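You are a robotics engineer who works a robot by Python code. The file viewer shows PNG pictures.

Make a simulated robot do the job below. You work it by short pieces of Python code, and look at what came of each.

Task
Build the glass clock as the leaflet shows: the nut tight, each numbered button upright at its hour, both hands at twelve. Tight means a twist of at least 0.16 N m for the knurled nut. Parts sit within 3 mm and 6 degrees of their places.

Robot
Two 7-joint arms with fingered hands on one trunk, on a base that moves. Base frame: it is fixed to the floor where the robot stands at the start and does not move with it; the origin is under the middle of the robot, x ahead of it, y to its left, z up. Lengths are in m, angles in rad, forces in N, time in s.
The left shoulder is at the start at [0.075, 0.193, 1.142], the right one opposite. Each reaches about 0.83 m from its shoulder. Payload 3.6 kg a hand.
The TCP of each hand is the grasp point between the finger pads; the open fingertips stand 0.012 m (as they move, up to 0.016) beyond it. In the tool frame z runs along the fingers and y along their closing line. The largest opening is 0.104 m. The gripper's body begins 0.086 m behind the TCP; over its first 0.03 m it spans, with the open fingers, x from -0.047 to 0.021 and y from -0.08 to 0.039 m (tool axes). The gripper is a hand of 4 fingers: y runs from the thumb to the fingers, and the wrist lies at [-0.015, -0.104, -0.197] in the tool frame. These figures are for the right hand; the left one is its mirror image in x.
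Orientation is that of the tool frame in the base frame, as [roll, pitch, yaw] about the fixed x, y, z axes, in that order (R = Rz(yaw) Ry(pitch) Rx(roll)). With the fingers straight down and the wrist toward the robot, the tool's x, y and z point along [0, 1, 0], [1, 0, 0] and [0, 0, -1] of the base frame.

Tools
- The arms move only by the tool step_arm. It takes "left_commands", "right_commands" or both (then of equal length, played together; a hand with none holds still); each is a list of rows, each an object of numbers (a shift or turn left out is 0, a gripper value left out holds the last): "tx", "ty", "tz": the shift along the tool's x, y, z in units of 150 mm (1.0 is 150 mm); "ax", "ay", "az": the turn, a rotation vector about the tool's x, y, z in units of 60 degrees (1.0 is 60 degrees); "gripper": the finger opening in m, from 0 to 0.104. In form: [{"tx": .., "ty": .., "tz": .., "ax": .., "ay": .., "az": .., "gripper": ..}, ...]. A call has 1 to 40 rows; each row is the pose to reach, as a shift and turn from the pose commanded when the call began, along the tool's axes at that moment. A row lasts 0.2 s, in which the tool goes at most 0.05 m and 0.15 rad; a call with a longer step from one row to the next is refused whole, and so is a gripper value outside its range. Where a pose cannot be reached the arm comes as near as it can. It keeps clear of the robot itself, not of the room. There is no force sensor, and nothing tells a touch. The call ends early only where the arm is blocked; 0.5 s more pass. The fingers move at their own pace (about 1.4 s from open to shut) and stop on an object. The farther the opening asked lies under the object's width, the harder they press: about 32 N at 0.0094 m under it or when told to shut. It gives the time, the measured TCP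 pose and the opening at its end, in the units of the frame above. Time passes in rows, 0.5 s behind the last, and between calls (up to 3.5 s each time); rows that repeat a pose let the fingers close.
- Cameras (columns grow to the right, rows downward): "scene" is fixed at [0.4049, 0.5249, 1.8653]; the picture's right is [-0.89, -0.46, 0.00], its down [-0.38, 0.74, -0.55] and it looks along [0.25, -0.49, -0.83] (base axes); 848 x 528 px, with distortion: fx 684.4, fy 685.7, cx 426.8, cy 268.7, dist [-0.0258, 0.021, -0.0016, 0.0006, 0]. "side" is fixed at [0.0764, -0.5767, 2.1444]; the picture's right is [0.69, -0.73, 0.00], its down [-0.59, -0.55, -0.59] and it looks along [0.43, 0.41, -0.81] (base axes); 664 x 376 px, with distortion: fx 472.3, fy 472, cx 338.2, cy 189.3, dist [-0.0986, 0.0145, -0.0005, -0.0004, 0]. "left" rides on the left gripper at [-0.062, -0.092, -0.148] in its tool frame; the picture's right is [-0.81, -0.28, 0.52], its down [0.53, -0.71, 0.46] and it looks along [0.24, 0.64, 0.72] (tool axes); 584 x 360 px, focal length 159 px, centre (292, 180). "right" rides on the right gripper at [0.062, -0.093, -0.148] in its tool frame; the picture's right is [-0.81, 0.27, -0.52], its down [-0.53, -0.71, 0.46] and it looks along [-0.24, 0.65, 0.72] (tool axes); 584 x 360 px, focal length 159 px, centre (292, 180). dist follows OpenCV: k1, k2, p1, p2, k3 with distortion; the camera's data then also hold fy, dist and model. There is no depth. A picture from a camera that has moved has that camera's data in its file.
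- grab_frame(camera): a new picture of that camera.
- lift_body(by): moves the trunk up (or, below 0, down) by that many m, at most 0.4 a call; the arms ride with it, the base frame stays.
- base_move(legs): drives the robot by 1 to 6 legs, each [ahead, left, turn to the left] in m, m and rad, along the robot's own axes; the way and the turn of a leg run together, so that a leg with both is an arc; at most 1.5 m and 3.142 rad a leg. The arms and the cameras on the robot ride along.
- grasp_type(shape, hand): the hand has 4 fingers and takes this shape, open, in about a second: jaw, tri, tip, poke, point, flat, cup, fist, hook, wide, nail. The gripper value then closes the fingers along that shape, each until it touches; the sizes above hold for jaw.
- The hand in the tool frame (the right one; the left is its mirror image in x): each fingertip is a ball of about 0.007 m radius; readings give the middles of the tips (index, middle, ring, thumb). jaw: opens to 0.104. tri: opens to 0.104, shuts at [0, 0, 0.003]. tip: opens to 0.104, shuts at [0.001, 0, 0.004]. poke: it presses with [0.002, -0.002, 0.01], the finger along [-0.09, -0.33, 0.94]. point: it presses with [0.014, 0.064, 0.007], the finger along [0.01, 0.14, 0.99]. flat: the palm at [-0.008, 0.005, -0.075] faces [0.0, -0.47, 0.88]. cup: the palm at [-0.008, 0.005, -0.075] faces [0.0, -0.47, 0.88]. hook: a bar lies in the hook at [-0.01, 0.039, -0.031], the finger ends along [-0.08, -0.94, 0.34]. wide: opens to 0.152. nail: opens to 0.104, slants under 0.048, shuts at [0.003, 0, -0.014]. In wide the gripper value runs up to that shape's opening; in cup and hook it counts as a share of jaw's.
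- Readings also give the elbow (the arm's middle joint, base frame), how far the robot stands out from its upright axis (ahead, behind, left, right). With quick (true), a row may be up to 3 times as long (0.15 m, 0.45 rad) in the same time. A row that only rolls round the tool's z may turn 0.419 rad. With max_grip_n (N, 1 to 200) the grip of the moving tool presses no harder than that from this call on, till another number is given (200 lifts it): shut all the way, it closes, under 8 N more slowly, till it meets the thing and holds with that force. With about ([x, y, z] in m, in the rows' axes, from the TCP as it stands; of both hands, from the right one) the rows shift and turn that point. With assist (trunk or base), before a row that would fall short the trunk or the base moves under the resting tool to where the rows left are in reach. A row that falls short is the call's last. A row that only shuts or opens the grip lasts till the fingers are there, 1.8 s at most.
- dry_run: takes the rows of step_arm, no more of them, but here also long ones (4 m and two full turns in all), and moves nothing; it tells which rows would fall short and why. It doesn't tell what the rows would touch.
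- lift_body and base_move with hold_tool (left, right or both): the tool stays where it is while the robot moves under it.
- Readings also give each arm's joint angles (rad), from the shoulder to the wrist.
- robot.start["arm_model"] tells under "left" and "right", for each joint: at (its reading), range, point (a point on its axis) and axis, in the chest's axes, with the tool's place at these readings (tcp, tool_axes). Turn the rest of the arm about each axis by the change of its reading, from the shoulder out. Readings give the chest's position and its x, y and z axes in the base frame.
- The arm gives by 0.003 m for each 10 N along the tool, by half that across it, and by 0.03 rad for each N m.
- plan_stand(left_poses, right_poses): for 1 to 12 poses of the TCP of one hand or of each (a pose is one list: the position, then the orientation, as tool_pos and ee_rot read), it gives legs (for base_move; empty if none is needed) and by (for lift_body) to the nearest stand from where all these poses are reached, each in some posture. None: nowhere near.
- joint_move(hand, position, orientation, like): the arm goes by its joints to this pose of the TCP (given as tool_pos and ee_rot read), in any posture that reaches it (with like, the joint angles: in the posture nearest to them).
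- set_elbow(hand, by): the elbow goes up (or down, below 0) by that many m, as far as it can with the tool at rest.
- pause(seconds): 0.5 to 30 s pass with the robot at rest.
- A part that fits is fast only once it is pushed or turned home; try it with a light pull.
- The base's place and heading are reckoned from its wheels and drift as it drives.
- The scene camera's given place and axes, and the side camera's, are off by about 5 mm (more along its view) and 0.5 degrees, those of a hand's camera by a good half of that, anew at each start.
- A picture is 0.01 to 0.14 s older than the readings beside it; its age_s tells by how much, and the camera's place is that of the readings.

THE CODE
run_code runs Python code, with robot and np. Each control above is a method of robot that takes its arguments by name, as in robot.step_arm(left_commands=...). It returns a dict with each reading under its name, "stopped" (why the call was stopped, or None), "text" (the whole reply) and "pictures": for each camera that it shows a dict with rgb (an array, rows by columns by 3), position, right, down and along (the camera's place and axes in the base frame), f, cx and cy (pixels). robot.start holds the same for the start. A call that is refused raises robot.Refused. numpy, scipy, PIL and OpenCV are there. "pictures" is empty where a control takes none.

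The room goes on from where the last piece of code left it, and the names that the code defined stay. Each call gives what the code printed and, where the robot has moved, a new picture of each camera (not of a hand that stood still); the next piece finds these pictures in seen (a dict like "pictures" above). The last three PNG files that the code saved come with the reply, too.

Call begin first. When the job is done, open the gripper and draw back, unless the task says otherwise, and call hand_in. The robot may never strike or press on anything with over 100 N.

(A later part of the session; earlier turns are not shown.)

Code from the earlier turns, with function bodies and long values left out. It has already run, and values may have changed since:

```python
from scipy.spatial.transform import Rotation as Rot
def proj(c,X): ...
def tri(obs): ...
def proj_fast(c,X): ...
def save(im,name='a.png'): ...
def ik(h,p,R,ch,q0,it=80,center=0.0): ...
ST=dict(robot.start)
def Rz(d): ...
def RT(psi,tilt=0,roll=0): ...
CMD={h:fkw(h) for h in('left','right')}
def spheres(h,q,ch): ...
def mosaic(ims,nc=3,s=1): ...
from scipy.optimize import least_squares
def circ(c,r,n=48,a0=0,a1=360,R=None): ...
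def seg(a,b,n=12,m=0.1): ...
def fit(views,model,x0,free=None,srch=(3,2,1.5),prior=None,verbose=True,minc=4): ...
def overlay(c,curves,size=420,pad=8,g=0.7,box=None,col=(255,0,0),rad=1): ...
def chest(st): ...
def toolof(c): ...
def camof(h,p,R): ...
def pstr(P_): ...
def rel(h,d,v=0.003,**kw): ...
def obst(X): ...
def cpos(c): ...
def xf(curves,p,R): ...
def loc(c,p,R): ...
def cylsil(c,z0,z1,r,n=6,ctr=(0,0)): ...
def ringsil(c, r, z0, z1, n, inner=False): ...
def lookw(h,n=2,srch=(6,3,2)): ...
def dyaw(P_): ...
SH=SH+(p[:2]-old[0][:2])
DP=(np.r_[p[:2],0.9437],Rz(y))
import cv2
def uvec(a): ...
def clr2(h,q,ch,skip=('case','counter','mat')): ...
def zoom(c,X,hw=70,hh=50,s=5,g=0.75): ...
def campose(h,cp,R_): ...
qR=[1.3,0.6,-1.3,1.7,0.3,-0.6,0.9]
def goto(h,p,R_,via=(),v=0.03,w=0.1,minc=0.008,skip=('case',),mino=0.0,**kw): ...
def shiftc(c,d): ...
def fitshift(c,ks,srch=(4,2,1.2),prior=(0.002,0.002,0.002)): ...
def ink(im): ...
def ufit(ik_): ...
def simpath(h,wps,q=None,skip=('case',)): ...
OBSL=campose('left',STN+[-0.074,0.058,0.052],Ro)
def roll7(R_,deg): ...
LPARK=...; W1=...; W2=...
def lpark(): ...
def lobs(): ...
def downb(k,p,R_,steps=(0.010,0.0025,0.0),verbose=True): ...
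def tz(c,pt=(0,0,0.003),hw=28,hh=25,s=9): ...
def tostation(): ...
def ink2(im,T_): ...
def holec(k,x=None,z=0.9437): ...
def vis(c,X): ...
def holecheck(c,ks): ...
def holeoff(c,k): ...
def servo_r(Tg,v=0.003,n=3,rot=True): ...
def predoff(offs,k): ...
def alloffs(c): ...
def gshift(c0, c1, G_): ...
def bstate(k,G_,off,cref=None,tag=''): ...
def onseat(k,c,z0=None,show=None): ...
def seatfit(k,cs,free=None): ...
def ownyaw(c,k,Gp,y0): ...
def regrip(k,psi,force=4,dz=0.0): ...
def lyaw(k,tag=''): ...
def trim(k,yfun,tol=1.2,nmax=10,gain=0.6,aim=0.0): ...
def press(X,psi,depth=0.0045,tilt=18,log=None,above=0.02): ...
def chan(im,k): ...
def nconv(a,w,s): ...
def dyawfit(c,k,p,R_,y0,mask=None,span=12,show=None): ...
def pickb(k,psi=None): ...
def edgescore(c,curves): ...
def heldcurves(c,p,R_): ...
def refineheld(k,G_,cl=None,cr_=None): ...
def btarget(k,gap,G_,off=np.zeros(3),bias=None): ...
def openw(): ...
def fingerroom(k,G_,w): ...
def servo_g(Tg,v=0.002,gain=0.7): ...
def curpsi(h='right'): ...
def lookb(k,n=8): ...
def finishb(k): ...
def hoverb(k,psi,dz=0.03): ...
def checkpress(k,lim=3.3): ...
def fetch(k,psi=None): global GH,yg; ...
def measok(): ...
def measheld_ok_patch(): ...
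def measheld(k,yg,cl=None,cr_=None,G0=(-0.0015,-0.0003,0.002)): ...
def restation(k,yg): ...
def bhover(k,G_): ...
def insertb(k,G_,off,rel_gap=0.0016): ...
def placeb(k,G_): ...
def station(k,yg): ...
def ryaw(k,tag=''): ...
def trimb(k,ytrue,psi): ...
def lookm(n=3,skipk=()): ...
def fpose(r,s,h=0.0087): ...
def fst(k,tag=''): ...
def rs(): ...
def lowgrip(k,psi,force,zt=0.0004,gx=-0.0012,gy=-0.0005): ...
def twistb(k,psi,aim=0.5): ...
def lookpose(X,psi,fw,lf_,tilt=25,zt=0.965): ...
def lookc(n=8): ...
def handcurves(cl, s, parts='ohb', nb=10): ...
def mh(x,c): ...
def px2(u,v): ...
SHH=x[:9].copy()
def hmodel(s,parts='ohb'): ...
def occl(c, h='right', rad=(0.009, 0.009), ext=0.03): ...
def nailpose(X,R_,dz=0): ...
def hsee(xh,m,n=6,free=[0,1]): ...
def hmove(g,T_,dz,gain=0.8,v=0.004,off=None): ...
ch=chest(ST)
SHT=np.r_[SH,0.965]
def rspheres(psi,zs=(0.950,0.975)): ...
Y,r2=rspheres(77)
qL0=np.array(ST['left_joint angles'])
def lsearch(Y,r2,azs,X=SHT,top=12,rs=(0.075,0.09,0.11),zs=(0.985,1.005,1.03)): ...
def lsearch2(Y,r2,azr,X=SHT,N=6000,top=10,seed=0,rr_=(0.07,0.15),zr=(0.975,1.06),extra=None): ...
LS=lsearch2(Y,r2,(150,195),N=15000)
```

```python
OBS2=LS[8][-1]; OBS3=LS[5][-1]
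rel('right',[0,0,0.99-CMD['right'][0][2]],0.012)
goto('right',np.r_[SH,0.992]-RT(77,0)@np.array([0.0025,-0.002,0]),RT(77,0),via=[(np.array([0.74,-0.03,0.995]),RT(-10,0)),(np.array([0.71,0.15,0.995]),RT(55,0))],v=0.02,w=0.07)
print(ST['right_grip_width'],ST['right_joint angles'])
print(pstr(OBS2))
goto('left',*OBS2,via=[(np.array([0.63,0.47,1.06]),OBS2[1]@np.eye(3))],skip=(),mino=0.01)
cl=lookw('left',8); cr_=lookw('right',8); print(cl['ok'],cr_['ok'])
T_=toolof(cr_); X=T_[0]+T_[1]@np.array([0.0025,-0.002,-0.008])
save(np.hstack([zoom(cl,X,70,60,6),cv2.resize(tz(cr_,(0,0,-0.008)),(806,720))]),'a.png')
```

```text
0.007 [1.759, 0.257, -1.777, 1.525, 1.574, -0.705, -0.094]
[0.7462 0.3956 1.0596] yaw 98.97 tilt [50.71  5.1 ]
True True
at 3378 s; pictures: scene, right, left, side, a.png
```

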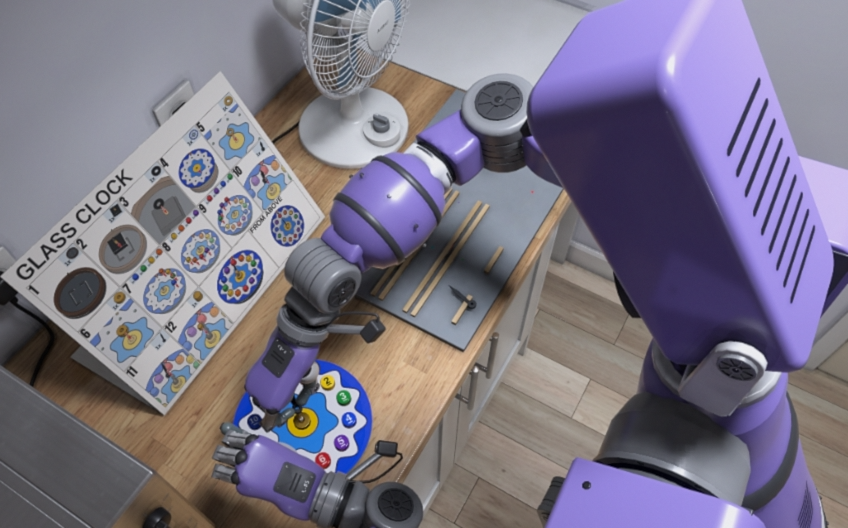

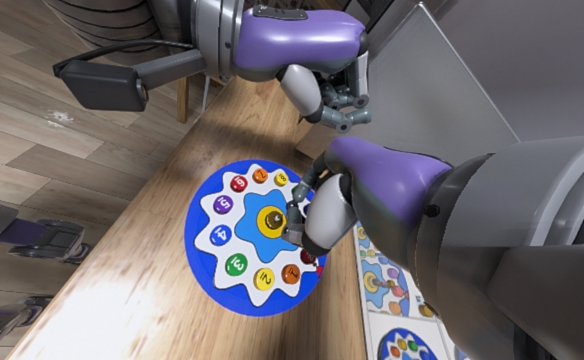

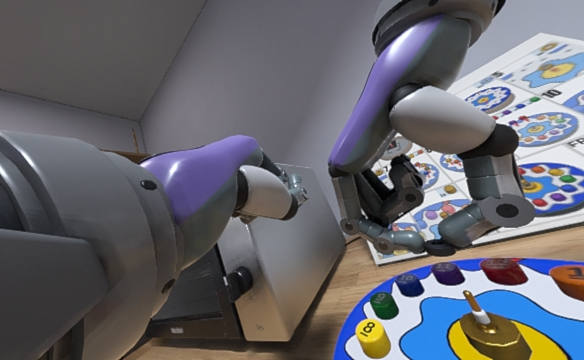

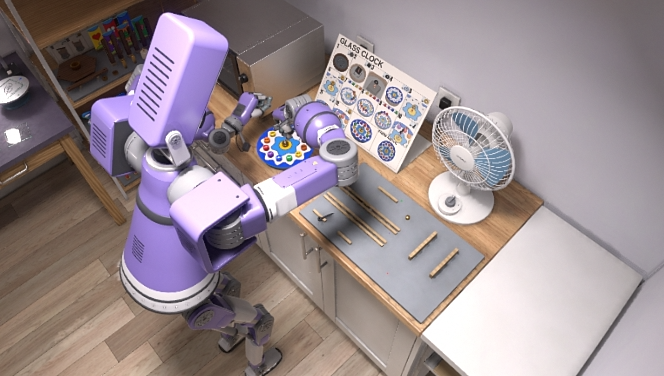

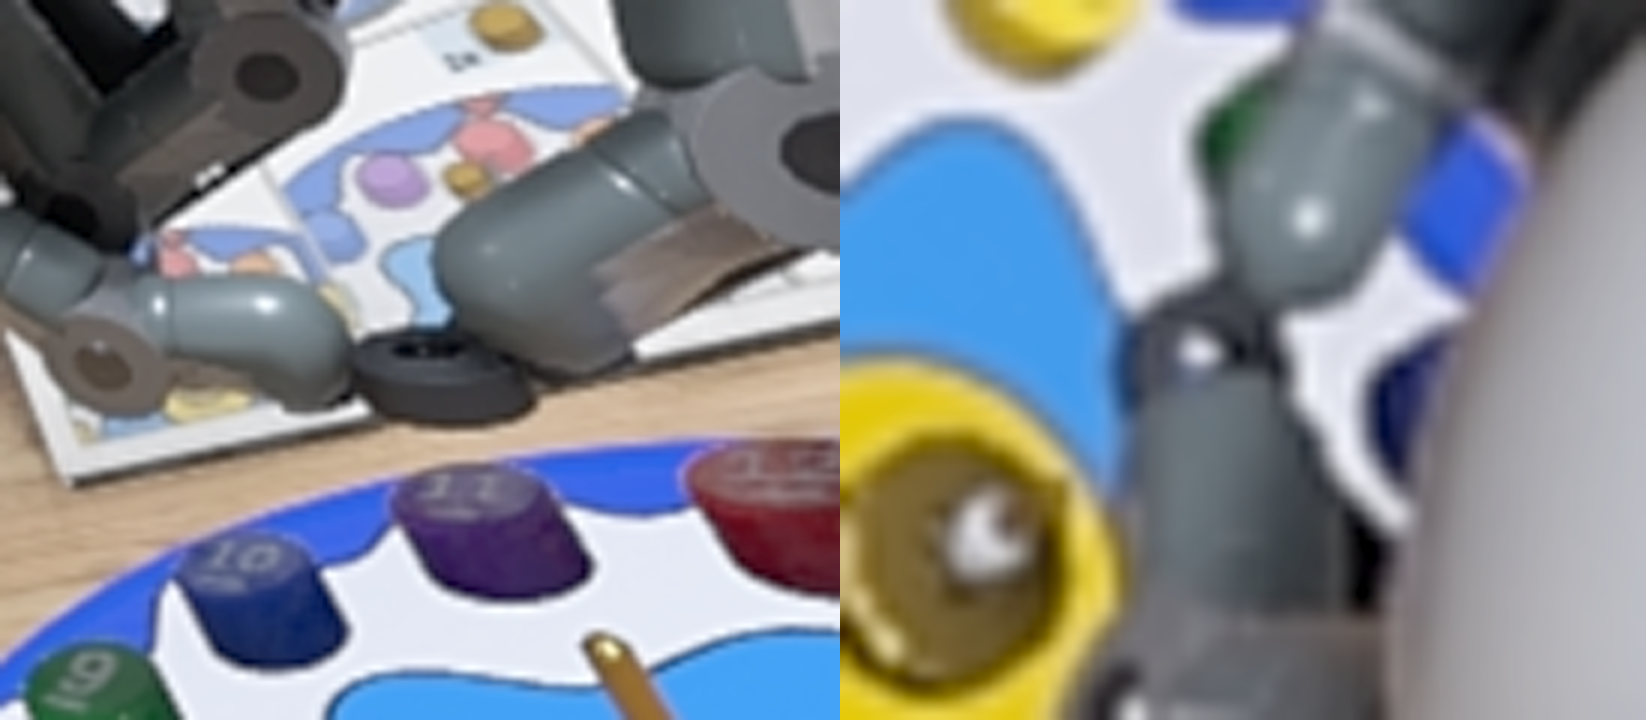

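```python
IV=[(cl,toolof(cr_),cr_)]
P0=CMD['right']
for dz,psi in ((0.13,77),(0.13,50),(0.06,50)):
    goto('right',P0[0]+[0,0,dz],RT(psi,0),v=0.015,w=0.07,mino=0.01)
    a=lookw('left',8); b=lookw('right',8); IV.append((a,toolof(b),b)); print(a['ok'],b['ok'],np.round(b['d']*1e3,1),ST['right_grip_width'])
ims=[]
for a,T_,b in IV:
    X=T_[0]+T_[1]@np.array([-0.008,-0.005,-0.007]); ims.append(zoom(a,X,60,45,6))
save(mosaic(ims,2),'a.png')
```

```text
True True [ 0.9 -0.8 -1.3  0.9 -4.5  0.8] 0.0077
True True [-0.4 -0.1 -1.3  1.4 -4.2 -0.5] 0.0073
True True [-0.3 -1.1 -1.9  0.6 -4.  -1.1] 0.0073
at 3383 s; pictures: scene, right, side, a.png
```

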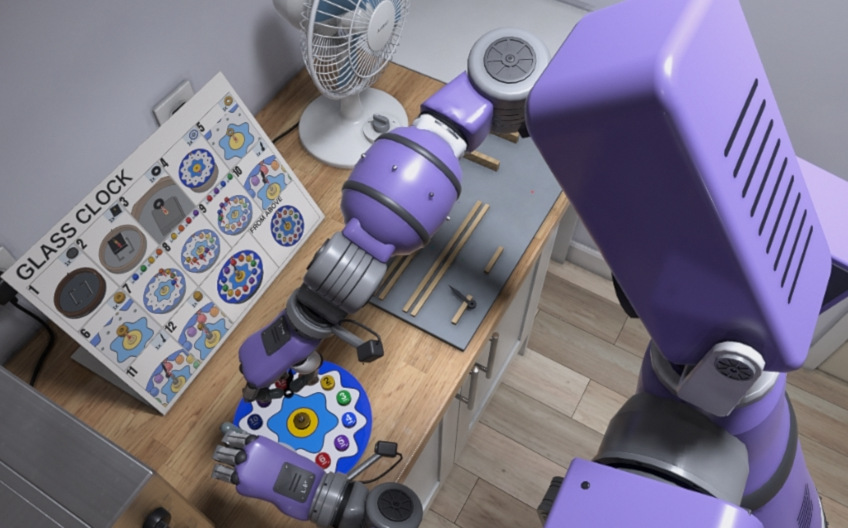

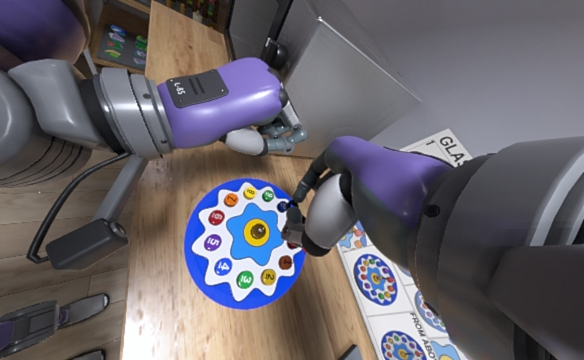

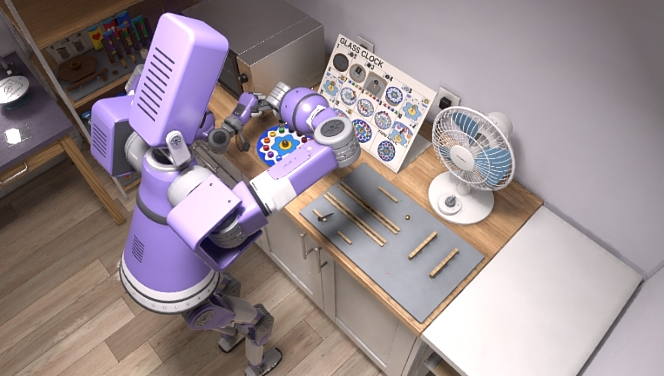

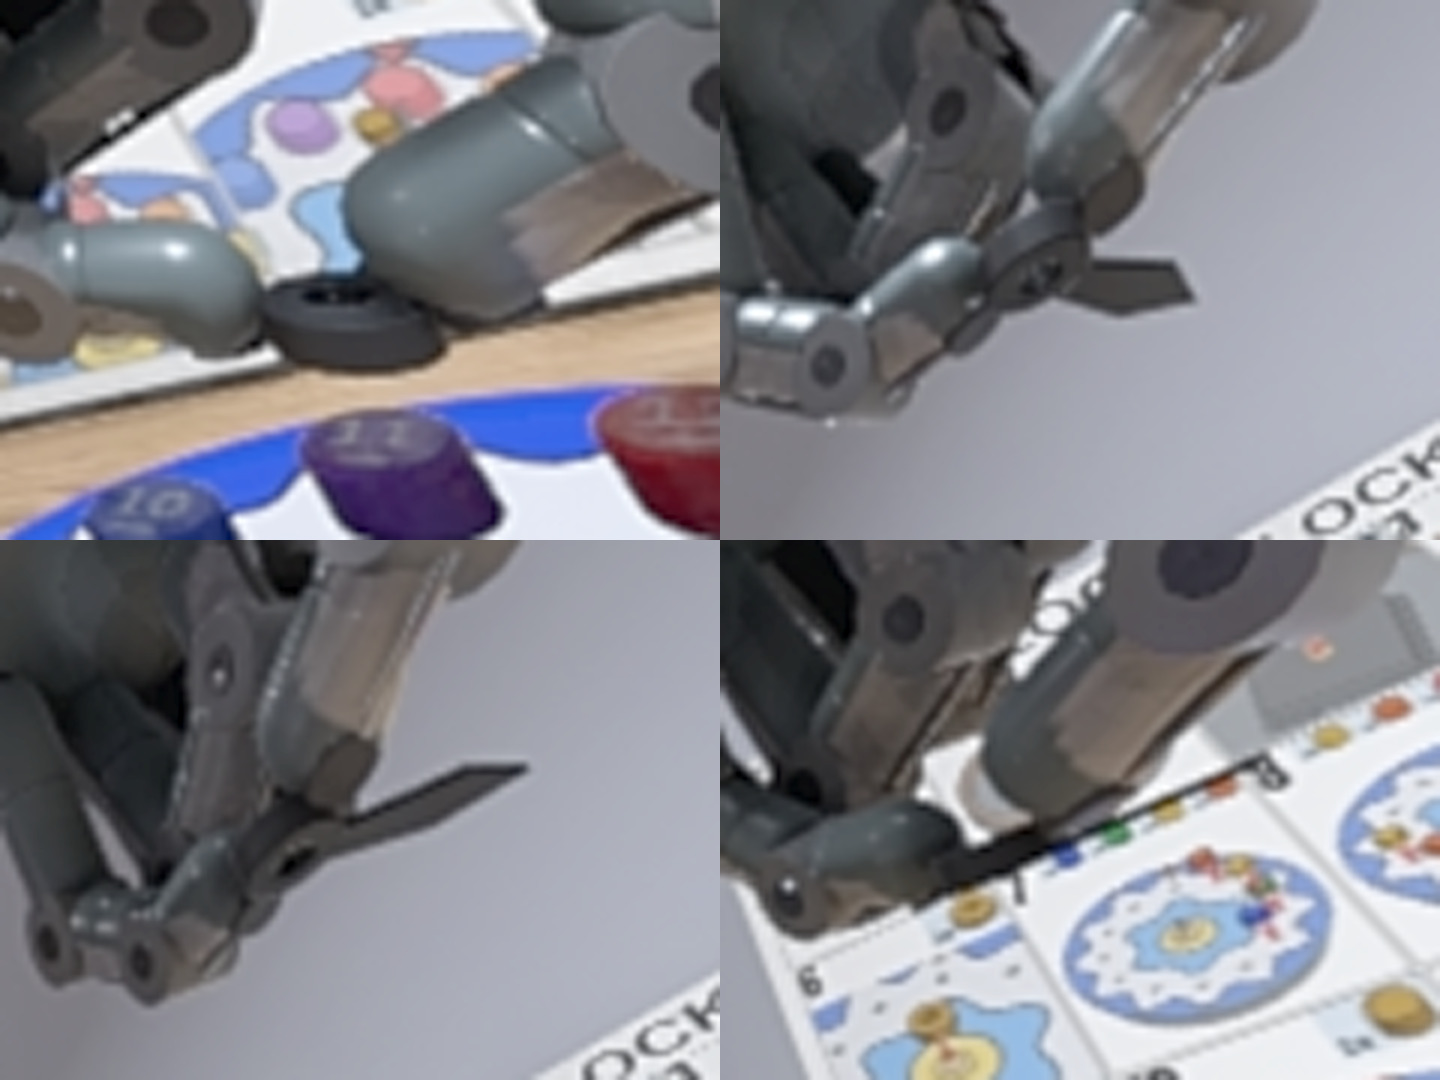

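```python
def intool(c,T_):
    c=dict(c); c['position']=T_[1].T@(np.array(c['position'])-T_[0])
    for k in ('right','down','along'): c[k]=T_[1].T@np.array(c[k])
    c.pop('occ',None); return c
TV=[intool(a,T_) for a,T_,b in IV]
def unz(c,X,xy,hw=60,hh=45,s=6):
    u,v=np.round(np.ravel(proj(c,X))).astype(int); return np.array([u-hw+(xy[0]+0.5)/s-0.5,v-hh+(xy[1]+0.5)/s-0.5])
X0=np.array([-0.008,-0.005,-0.007])
tip,e=tri([(TV[1],unz(TV[1],X0,(475,298))),(TV[2],unz(TV[2],X0,(528,228))),(TV[3],unz(TV[3],X0,(548,220)))]); print(tip*1e3,e)
hb,e=tri([(TV[1],unz(TV[1],X0,(320,275))),(TV[2],unz(TV[2],X0,(293,320)))]); print(hb*1e3,e, np.linalg.norm(tip-hb))
```

```text
[-29.3569 -13.8436  -3.8433] [array([-0.3, -0.3]), array([0.3, 0.2]), array([0.2, 0.1])]
[ 5.4613 -2.2027 -2.656 ] [array([0.1, 0.2]), array([-0.1, -0.1])] 0.03673187947581314
at 3383 s; pictures: none, as the robot has not moved
```

```python
def handcurves(cl,s,parts='ohb',nb=10):
    r0,r1,h,zb,w0,L1,w1,L2,tb=s; cp=cpos(cl); out=[]; below=cp[2]<zb-tb
    if 'o' in parts:
        X,T=ringsil(cl,r0,0,h,48); a=np.abs(np.degrees(np.arctan2(X[:,1],X[:,0]))); low=X[:,2]<h/2
        X[(a<26)&low,2]=zb if zb<h/2 and not below else 0; out.append((X,T))
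    if 's' in parts: out+=cylsil(cl,0.0008,h-0.0008,r0,4)
    if 'h' in parts:
        X,T=circ([0,0,0 if below else h],r1,24); out.append((X,T))
    if 'b' in parts:
        xs=r0+0.002; ws=w0+(w1-w0)*xs/L1
        for sg in (-1,1):
            for A,B in (((xs,sg*ws),(L1,sg*w1)),((L1,sg*w1),(L2,0))):
                A=np.array(A);B=np.array(B); t=B-A; nrm=sg*np.array([-t[1],t[0]]); near=nrm@(cp[:2]-(A+B)/2)>0; z=zb-tb if near!=below else zb
                out.append(seg(np.r_[A,z],np.r_[B,z],nb,0.08))
    return out
def frame_from(p,tip_,zl=(0,0,-1)):
    x_=tip_-p; x_/=np.linalg.norm(x_); z_=np.array(zl,float); z_-=x_*(z_@x_); z_/=np.linalg.norm(z_); return (np.array(p),np.c_[x_,np.cross(z_,x_),z_])
def fitin(TV,G0,s,parts,srch=(3,2,1.5,1.2),prior=(.002,.002,.002,.15,.15,.1)):
    for i,c in enumerate(TV): c['idx']=i
    def get(x): return G0[0]+x[:3],Rot.from_rotvec(x[3:6]).as_matrix()@G0[1]
    def m(x,c):
        p,R=get(x); return xf(handcurves(loc(c,p,R),s,parts[c['idx']]),p,R)
    x=fit(TV,m,np.zeros(6),srch=srch,prior=prior,verbose=False); G_=get(x)
    zl=-G_[1][:,2]; print('in tool',np.round(G_[0]*1e3,2),'axis tilt x,y (deg)',np.round(np.degrees(zl[:2]),1),'blade az',round(np.degrees(np.arctan2(G_[1][1,0],G_[1][0,0])),1),'sd',np.round(fit.sd*1e3,2),'res',round(fit.res,2))
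    return G_,mosaic([overlay(c,m(x,c),size=450,pad=6,g=0.6) for c in TV],3)
TV=[intool(a,T_) for a,T_,b in IV]+[intool(IV[0][2],IV[0][1])]
GHH,im=fitin(TV[:4],frame_from(hb,tip),SHH,['ohs','ohb','ohb','b']); save(im,'a.png')
```

```text
in tool [ 4.31 -1.97 -2.95] axis tilt x,y (deg) [-4.   6.3] blade az -161.2 sd [ 0.1   0.06  0.05 10.04  3.84  4.22] res 0.24
at 3383 s; pictures: a.png
```

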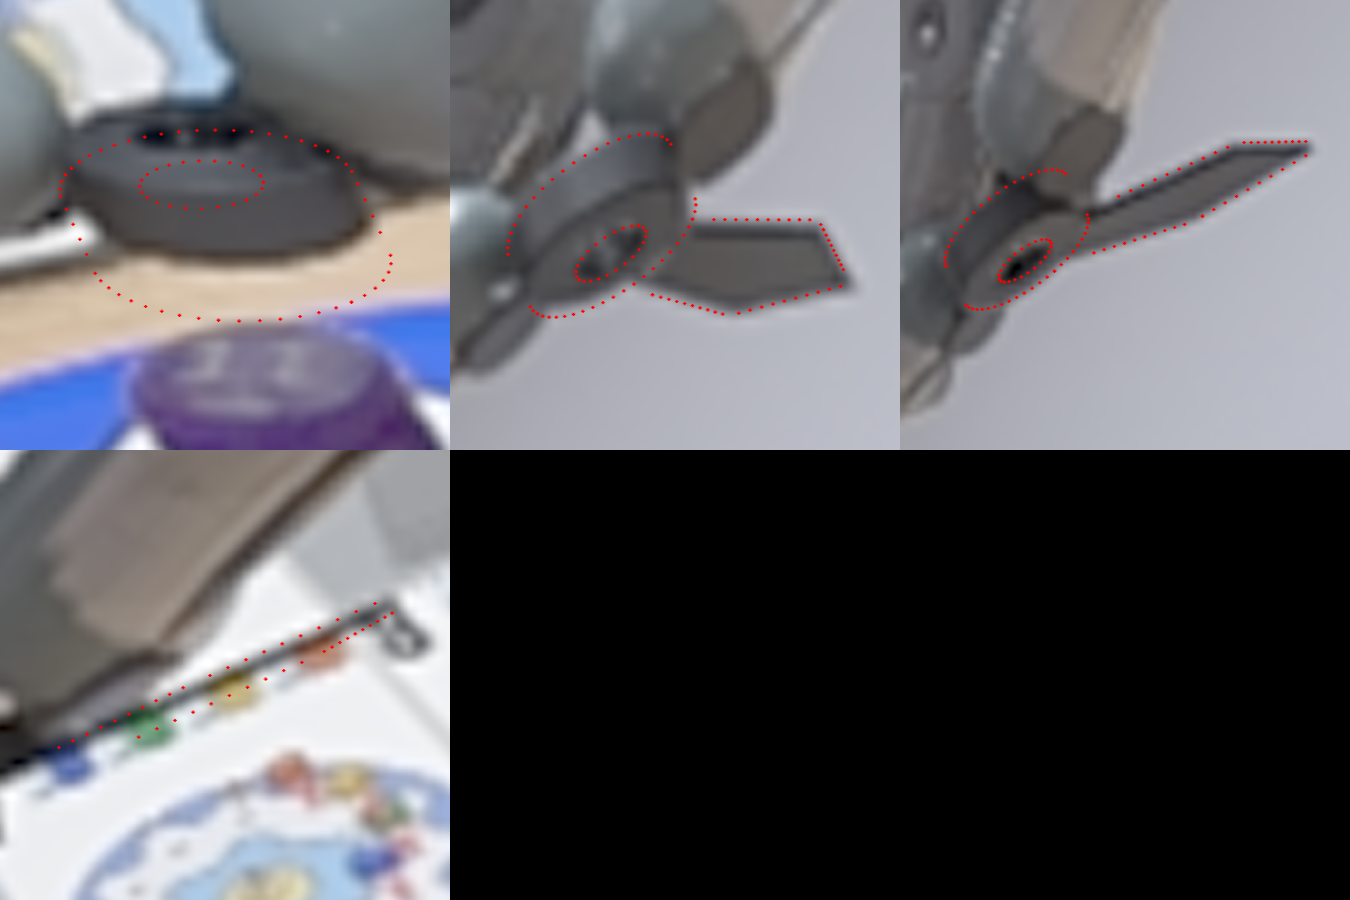

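```python
def ptfit(obs,G0):
    def get(x): return G0[0]+x[:3],Rot.from_rotvec(x[3:6]).as_matrix()@G0[1]
    def f(x):
        p,R=get(x); return np.concatenate([proj_fast(c,np.array([p+R@np.array(Xl)]))[0]-uv for c,Xl,uv in obs]+[x[3:6]*1.0])
    r_=least_squares(f,np.zeros(6)); print(np.round(r_.fun,1)); return get(r_.x)
tp_=(SHH[7],0,0.0005)
obs=[(TV[1],tp_,unz(TV[1],X0,(475,298))),(TV[2],tp_,unz(TV[2],X0,(528,228))),(TV[3],tp_,unz(TV[3],X0,(548,220))),(TV[1],(0,0,0),unz(TV[1],X0,(320,275))),(TV[2],(0,0,0),unz(TV[2],X0,(293,320))),(TV[0],(0,0,SHH[2]),unz(TV[0],X0,(337,294)))]
G1=ptfit(obs,frame_from(hb,tip)); print(G1[0]*1e3)
GHH,im=fitin(TV[:4],G1,SHH,['ohs','ohb','ohb',''] if False else ['ohs','ohb','ohb','b'],srch=(2,1.5,1.2)); save(im,'a.png')
print([np.round(a['position'],4) for a,_,_ in IV])
```

```text
[-0.7  0.4  0.9  0.3  0.2 -0.7 -1.  -0.   0.3 -1.5 -0.3  1.3 -0.3 -0.1  0. ]
[ 3.0044 -1.3517 -4.9195]
in tool [ 2.13 -1.96 -4.52] axis tilt x,y (deg) [-2.   8.6] blade az -160.9 sd [ 0.1   0.08  0.05 11.48  5.16  4.89] res 0.3
[array([0.5865, 0.3049, 1.0501]), array([0.5861, 0.3057, 1.0508]), array([0.5862, 0.3058, 1.0507]), array([0.5862, 0.3058, 1.0508])]
at 3383 s; pictures: a.png
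```

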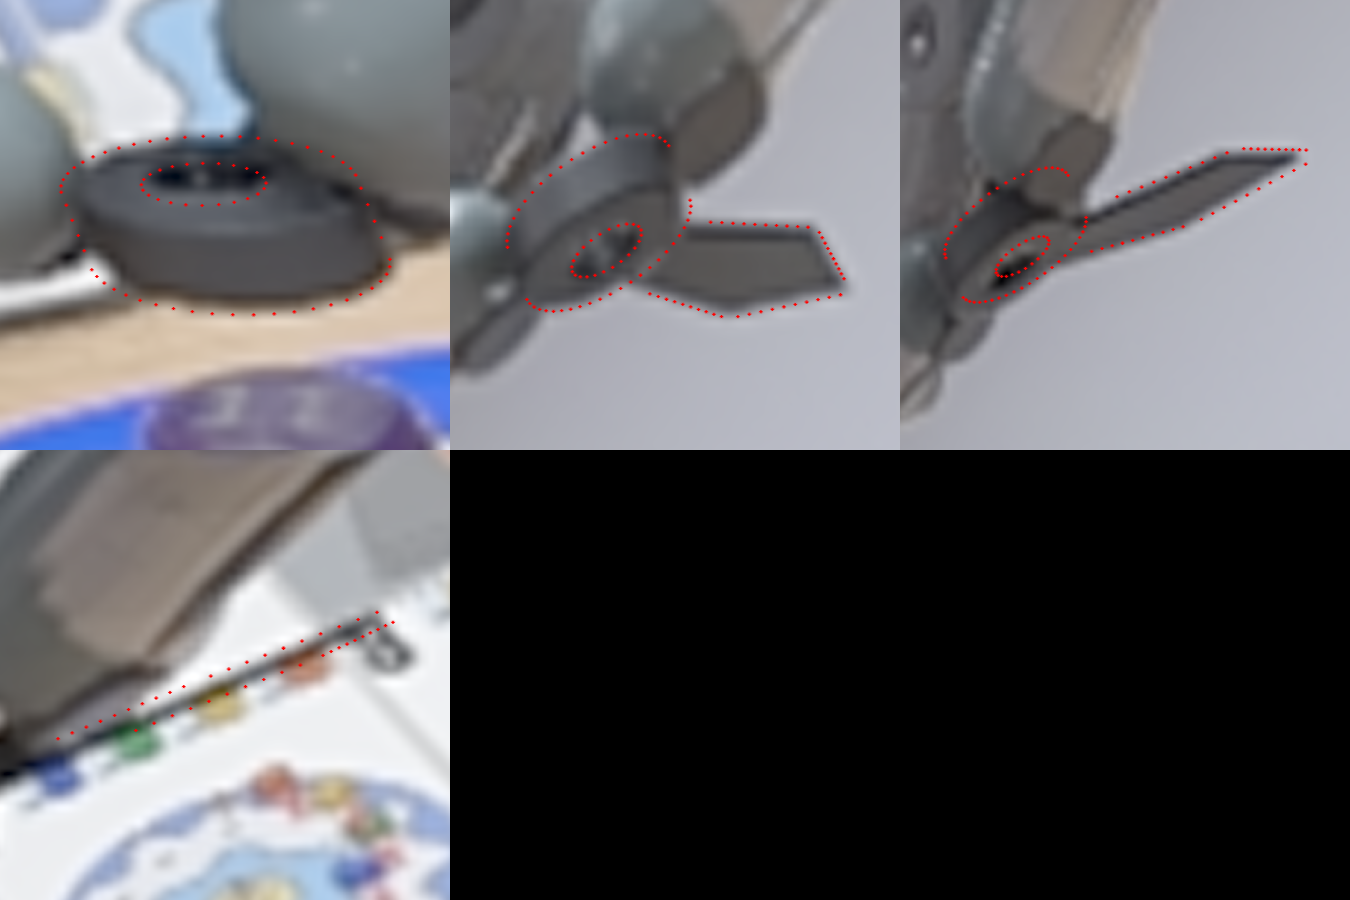

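```python
a=IV[1][0]
cur=[]
def shaftcurves(c,xy,rm=0.0019,rh=0.0028,z=(0.955,0.961,0.9728)):
    return cylsil(c,z[1]+0.001,z[2]-0.0015,rm,8,xy)+cylsil(c,z[0]+0.001,z[1]-0.001,rh,4,xy)
cu=shaftcurves(a,SH)+[circ(np.r_[SH,0.961],0.0028,16),circ(np.r_[SH,0.955],0.0045,24),circ(np.r_[SH,0.9728],0.0005,6),circ(np.r_[SH,0.953],0.0114,48)]
save(np.hstack([overlay(a,cu,size=700,pad=5),overlay(a,cu,size=700,pad=5,rad=0.01)]),'a.png')
```

```text
at 3383 s; pictures: a.png
```

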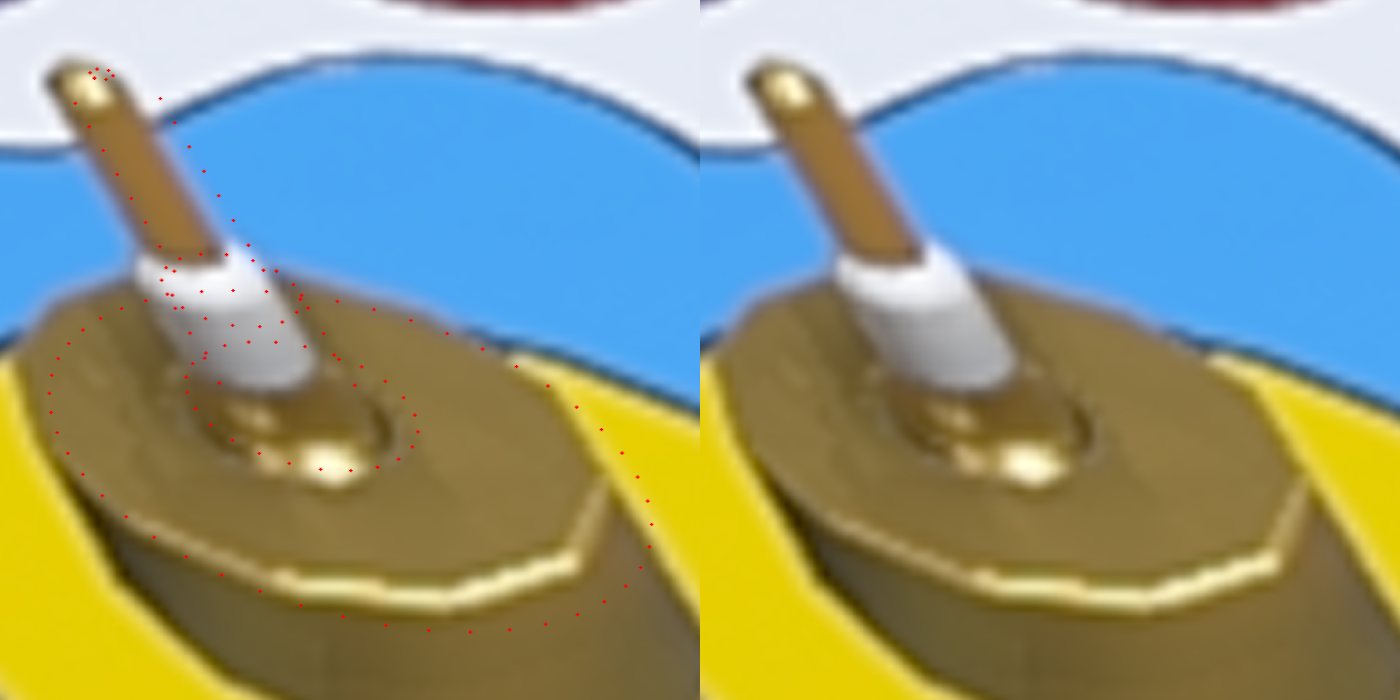

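```python
def shmod(x,c):
    return cylsil(c,0.9635,0.970,x[2],8,ctr=x[:2])+cylsil(c,0.9562,0.9595,x[3],4,ctr=x[:2])
xs=fit([IV[1][0],IV[3][0]],shmod,[0.7143,0.2912,0.0019,0.0028],srch=(2,1.5,1.2),prior=[0.0003,0.002,0.0005,0.0005])
goto('right',np.r_[SH,0.985]+0.03*uvec(50)-0.0*uvec(140),RT(77,0),v=0.015,w=0.07,mino=0.008)
b1=lookw('right',10); a1=lookw('left',10)
save(np.hstack([overlay(b1,shmod(xs,b1),size=600,pad=12),overlay(a1,shmod(xs,a1),size=600,pad=12)]),'a.png')
print(a1['position'])
```

```text
fit [0.7143, 0.2914, 0.00175, 0.00284] sd(mm) [0.3  0.04 0.03 0.05] res 0.06 n 46
[0.5869 0.3059 1.0507]
at 3385 s; pictures: scene, right, side, a.png
```

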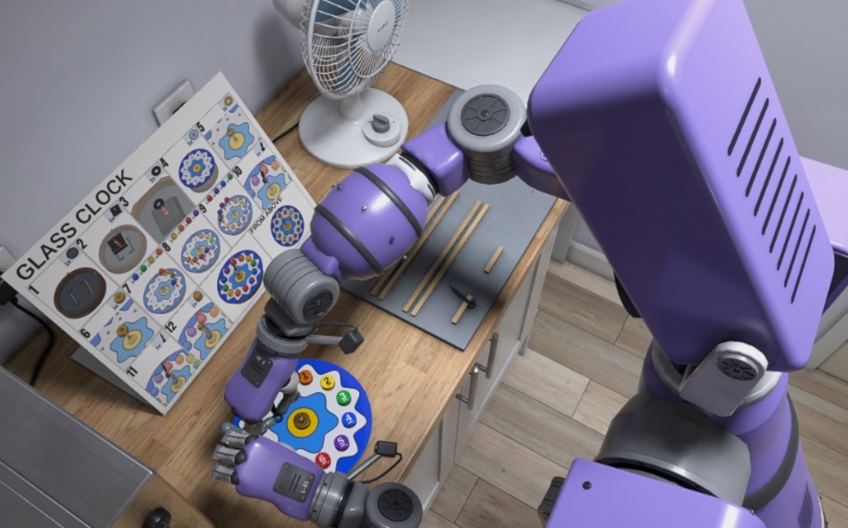

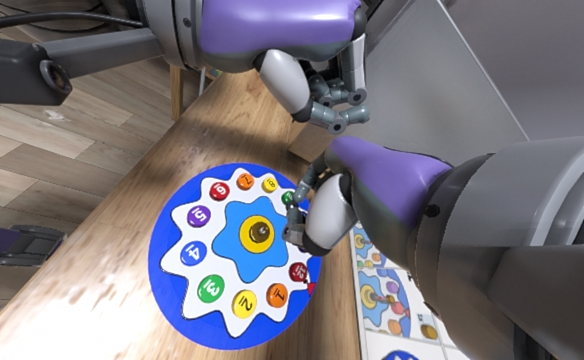

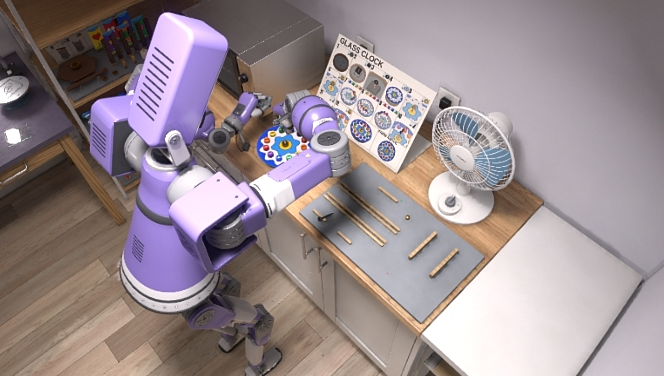

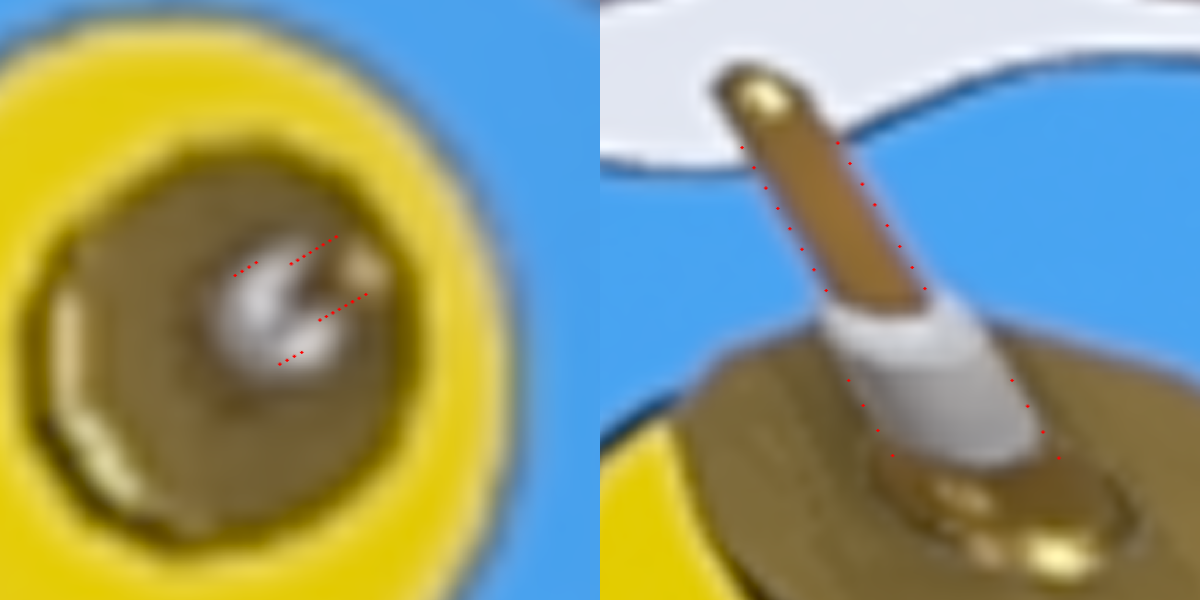

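```python
def shmod2(x,c):
    if c['name']=='left': return cylsil(c,0.9635,0.970,x[2],8,ctr=x[:2])+cylsil(c,0.957,0.9595,x[3],4,ctr=x[:2])
    d=cpos(c)[:2]-x[:2]; a=np.degrees(np.arctan2(d[1],d[0]))
    return cylsil(c,0.957,0.960,x[3],6,ctr=x[:2])
xs=fit([a1,b1,IV[0][2]],shmod2,xs,srch=(1.5,1.2),prior=[0.002,0.002,0.0003,0.0003])
SH=xs[:2].copy()
def ptarget(G_,z,yaw=None,off=(0,0)):
    Rp=Rz(dyaw(DP) if yaw is None else yaw); R__=Rp@G_[1].T; return (np.r_[SH+np.array(off),z]-R__@G_[0],R__)
Tg=ptarget(GHH,0.984); print(pstr(Tg))
goto('right',*Tg,via=[(CMD['right'][0]+[0,0,0.002],Tg[1])],v=0.01,w=0.05,mino=0.008)
servo_r(ptarget(GHH,0.979),v=0.003)
a=lookw('left',10); b=lookw('right',10); T_=toolof(b); Pp=(T_[0]+T_[1]@GHH[0],T_[1]@GHH[1]); print(pstr(Pp))
cu=lambda c:xf(handcurves(loc(c,*Pp),SHH,'ohs'),*Pp)+shmod2(xs,c)+[seg(Pp[0]+0.0019*s_*uvec(83),Pp[0]+0.0019*s_*uvec(83)+0.017*Pp[1][:,2],12,0) for s_ in (-1,1)]
save(np.hstack([overlay(a,cu(a),size=700,pad=12),overlay(b,cu(b),size=700,pad=12)]),'a.png')
```

```text
fit [0.71461, 0.29135, 0.00175, 0.0029] sd(mm) [0.13 0.03 0.04 0.05] res 0.07 n 47
[0.7168 0.2922 0.9792] yaw 167.80 tilt [-3.77 -7.96]
[0.7141 0.2914 0.9787] yaw -31.17 tilt [0.11 0.16]
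at 3388 s; pictures: scene, right, side, a.png
```

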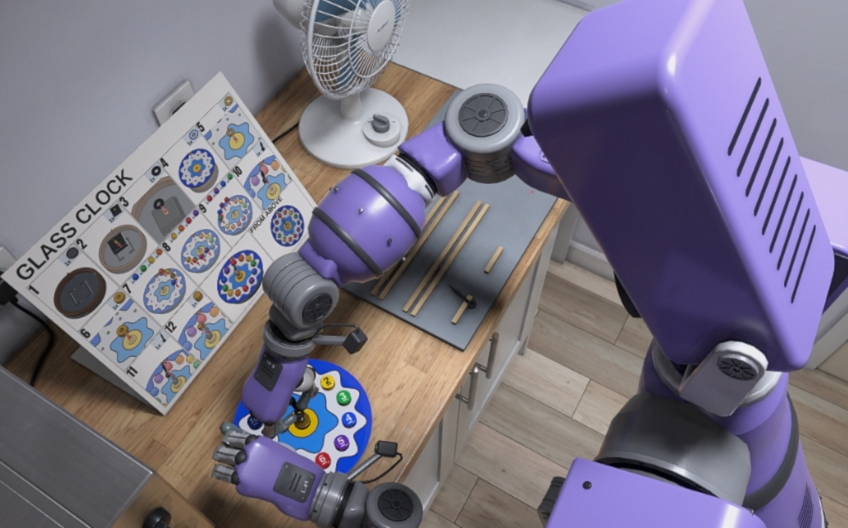

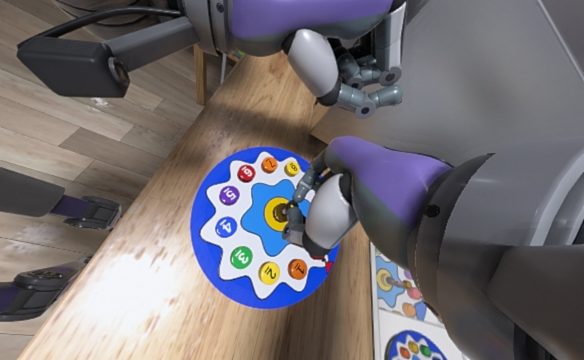

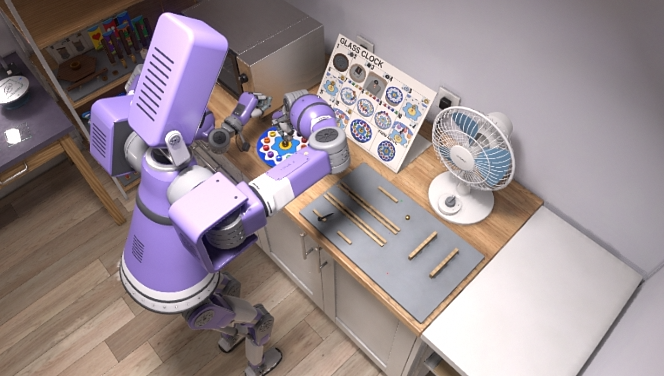

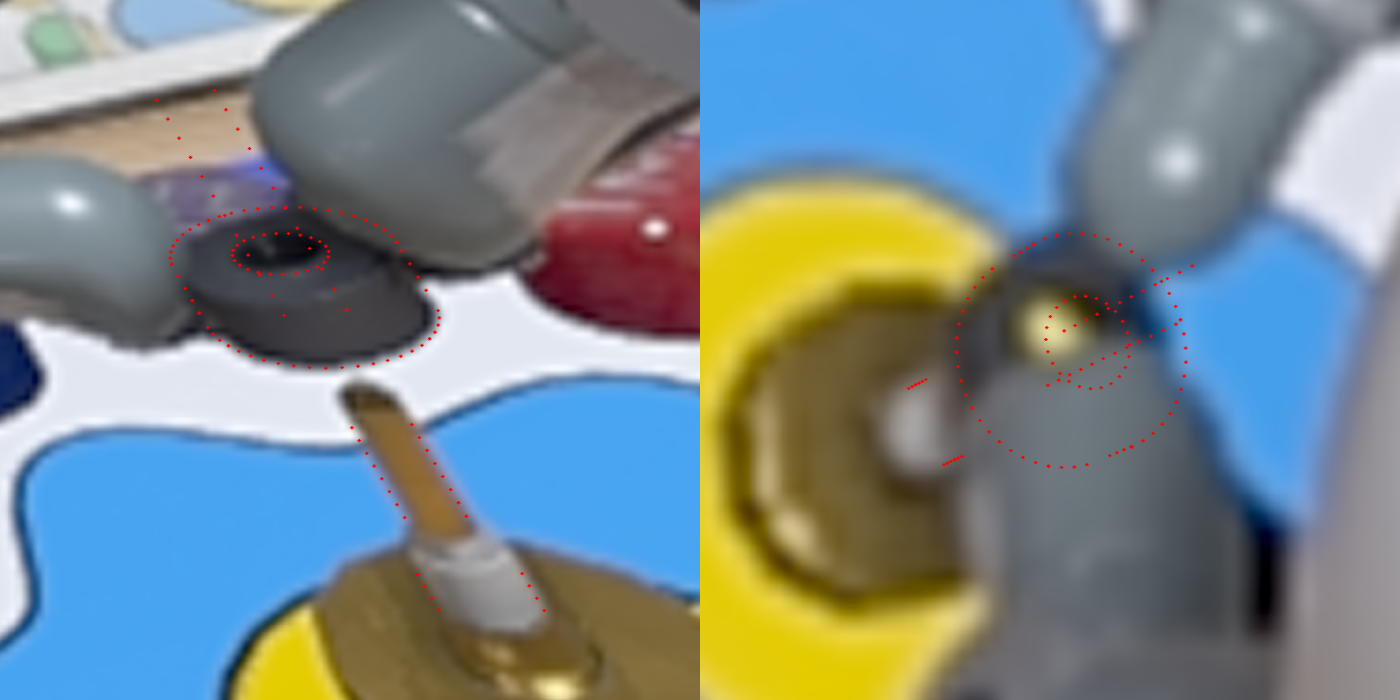

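```python
def hubcur(c,Pp,s,G_,rsec=(35,135)):
    cl_=loc(c,*Pp)
    if c['name']=='left':
        X,T=ringsil(cl_,s[0],0,s[2],64); d=cpos(cl_)[:2]; a=(np.degrees(np.arctan2(X[:,1],X[:,0])-np.arctan2(d[1],d[0]))+180)%360-180
        k=(np.abs(a)<80)&(X[:,2]<s[2]/2); out=[(X[k],T[k]),circ([0,0,s[2]],s[1],20)]
    else:
        X,T=ringsil(cl_,s[0],0,s[2],64); W=X@G_[1].T; a=np.degrees(np.arctan2(W[:,1],W[:,0]))   # angle in the tool frame
        k=(a>-25)&(a<55); out=[(X[k],T[k])]
    return xf(out,*Pp)
def hubsee(G_,s,n=6,tag='',fitit=True,show=True,prior=(0.0007,0.0007,0.0004)):
    a=lookw('left',n); b=lookw('right',n); T_=toolof(b); Pp=(T_[0]+T_[1]@G_[0],T_[1]@G_[1])
    m=lambda x,c:hubcur(c,(Pp[0]+x,Pp[1]),s,G_)
    x=fit([a,b],m,np.zeros(3),srch=(2,1.5,1.2),prior=prior,verbose=False); res=fit.res
    dg=T_[1].T@x; y=np.degrees(np.arctan2(Pp[1][1,0],Pp[1][0,0]))-dyaw(DP)
    print(tag,'by hand: xy',np.round((Pp[0][:2]-SH)*1e3,2),'z',round(Pp[0][2],4),'yaw',round(y,1),'| seen: xy',np.round((Pp[0]+x)[:2]*1e3-SH*1e3,2),'z',round(Pp[0][2]+x[2],4),'res',round(res,2),'w',ST['right_grip_width'])
    hubsee.im=np.hstack([overlay(a,m(x,a)+cylsil(a,0.9635,0.970,0.00175,4,ctr=SH),size=500,box=np.r_[proj_fast(a,np.array([Pp[0]]))[0],75]),overlay(b,m(x,b),size=500,box=np.r_[proj_fast(b,np.array([Pp[0]]))[0],40])])
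    hubsee.v=(a,b); return Pp,x,dg
Pp,x,dg=hubsee(GHH,SHH,10); print(dg*1e3); im0=hubsee.im
GHH=(GHH[0]+dg,GHH[1])
for it in range(4):
    servo_g(ptarget(GHH,0.9748),gain=0.7)
    Pp,x,dg=hubsee(GHH,SHH,4)
    if np.linalg.norm((Pp[0]+x)[:2]-SH)<0.0003: break
save(np.vstack([im0,hubsee.im]),'a.png')
```

```text
by hand: xy [-0.46  0.03] z 0.9787 yaw 0.0 | seen: xy [-0.89  0.21] z 0.979 res 0.16 w 0.0072
[ 0.4686  0.052  -0.274 ]
 by hand: xy [0.45 0.57] z 0.9751 yaw 0.0 | seen: xy [0.1  0.38] z 0.9755 res 0.21 w 0.0071
 by hand: xy [-0.37  0.4 ] z 0.9741 yaw 0.0 | seen: xy [-0.98  0.18] z 0.9742 res 0.17 w 0.0071
 by hand: xy [-0.29 -0.44] z 0.9745 yaw -0.0 | seen: xy [-1.19 -0.94] z 0.9747 res 0.14 w 0.0071
 by hand: xy [-0.3  -0.47] z 0.9751 yaw -0.0 | seen: xy [-0.94 -0.59] z 0.9755 res 0.17 w 0.0071
at 3391 s; pictures: scene, right, side, a.png
```

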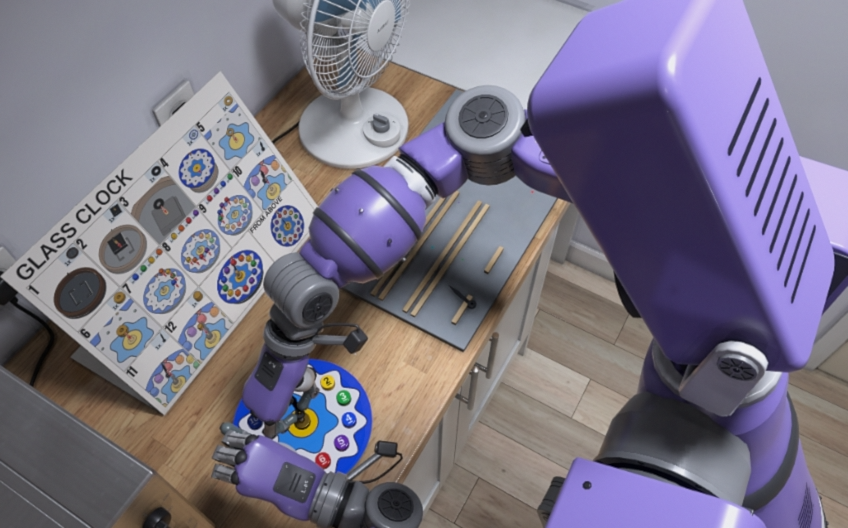

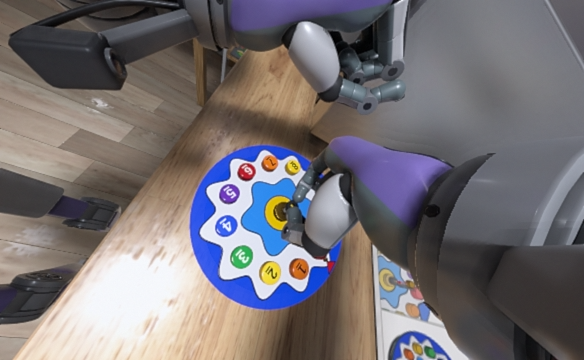

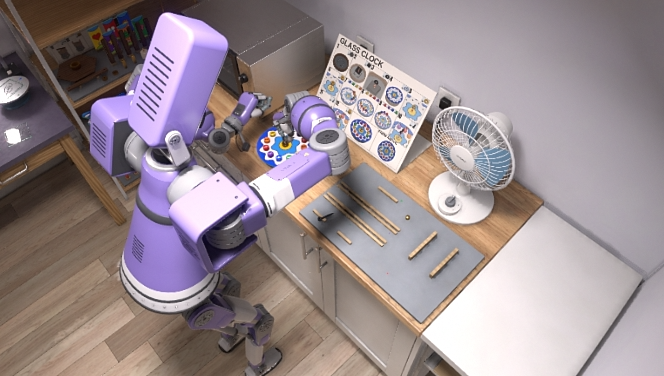

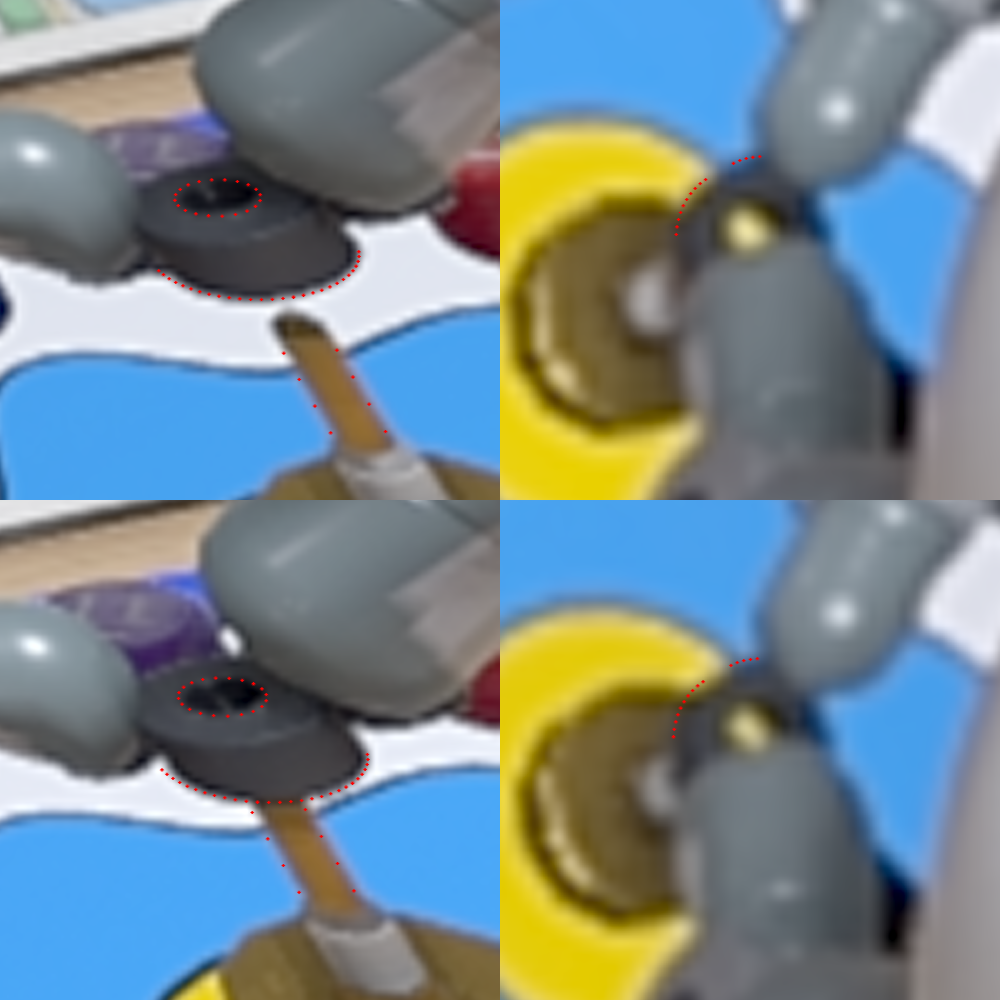

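```python
GHH=(GHH[0]+0.5*dg,GHH[1])
def hdown(G_,s,z1,step=0.0017,off=(0,0),lim=0.0009,log=None,gain=0.6):
    Pp,x,dg=hubsee(G_,s,3,'start'); x0=x.copy()
    for it in range(14):
        e=Pp[0][:2]-SH-np.array(off); dz=min(step,Pp[0][2]-z1)
        if dz<0.0003: break
        if np.linalg.norm(e)>0.0007: dz=min(dz,0.0003)
        rel('right',[-gain*e[0],-gain*e[1],-dz],0.0015); Pp,x,dg=hubsee(G_,s,3,'  ',prior=(0.0005,0.0007,0.001))
        if log is not None: log.append(hubsee.im[:,:500])
        if x[2]-x0[2]>lim: print('pushed up in the hand'); break
    return Pp,x
lg=[]; Pp,x=hdown(GHH,SHH,0.9690,log=lg); save(mosaic(lg[-6:],3),'a.png')
```

```text
start by hand: xy [-0.64 -0.51] z 0.9753 yaw -0.0 | seen: xy [-1.   -0.59] z 0.9755 res 0.16 w 0.0071
   by hand: xy [-0.16  0.16] z 0.9754 yaw -0.0 | seen: xy [-0.47  0.02] z 0.9755 res 0.15 w 0.0071
   by hand: xy [ 0.35 -0.38] z 0.9737 yaw 0.0 | seen: xy [-0.05 -0.52] z 0.9737 res 0.18 w 0.0071
   by hand: xy [ 0.44 -0.5 ] z 0.9713 yaw -0.0 | seen: xy [ 0.   -0.57] z 0.9715 res 0.18 w 0.0071
   by hand: xy [0.13 0.36] z 0.9704 yaw -0.0 | seen: xy [-0.26  0.33] z 0.9705 res 0.16 w 0.0071
   by hand: xy [0.09 0.42] z 0.9692 yaw -0.0 | seen: xy [-0.42  0.35] z 0.9692 res 0.18 w 0.0071
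at 3394 s; pictures: scene, right, side, a.png
```

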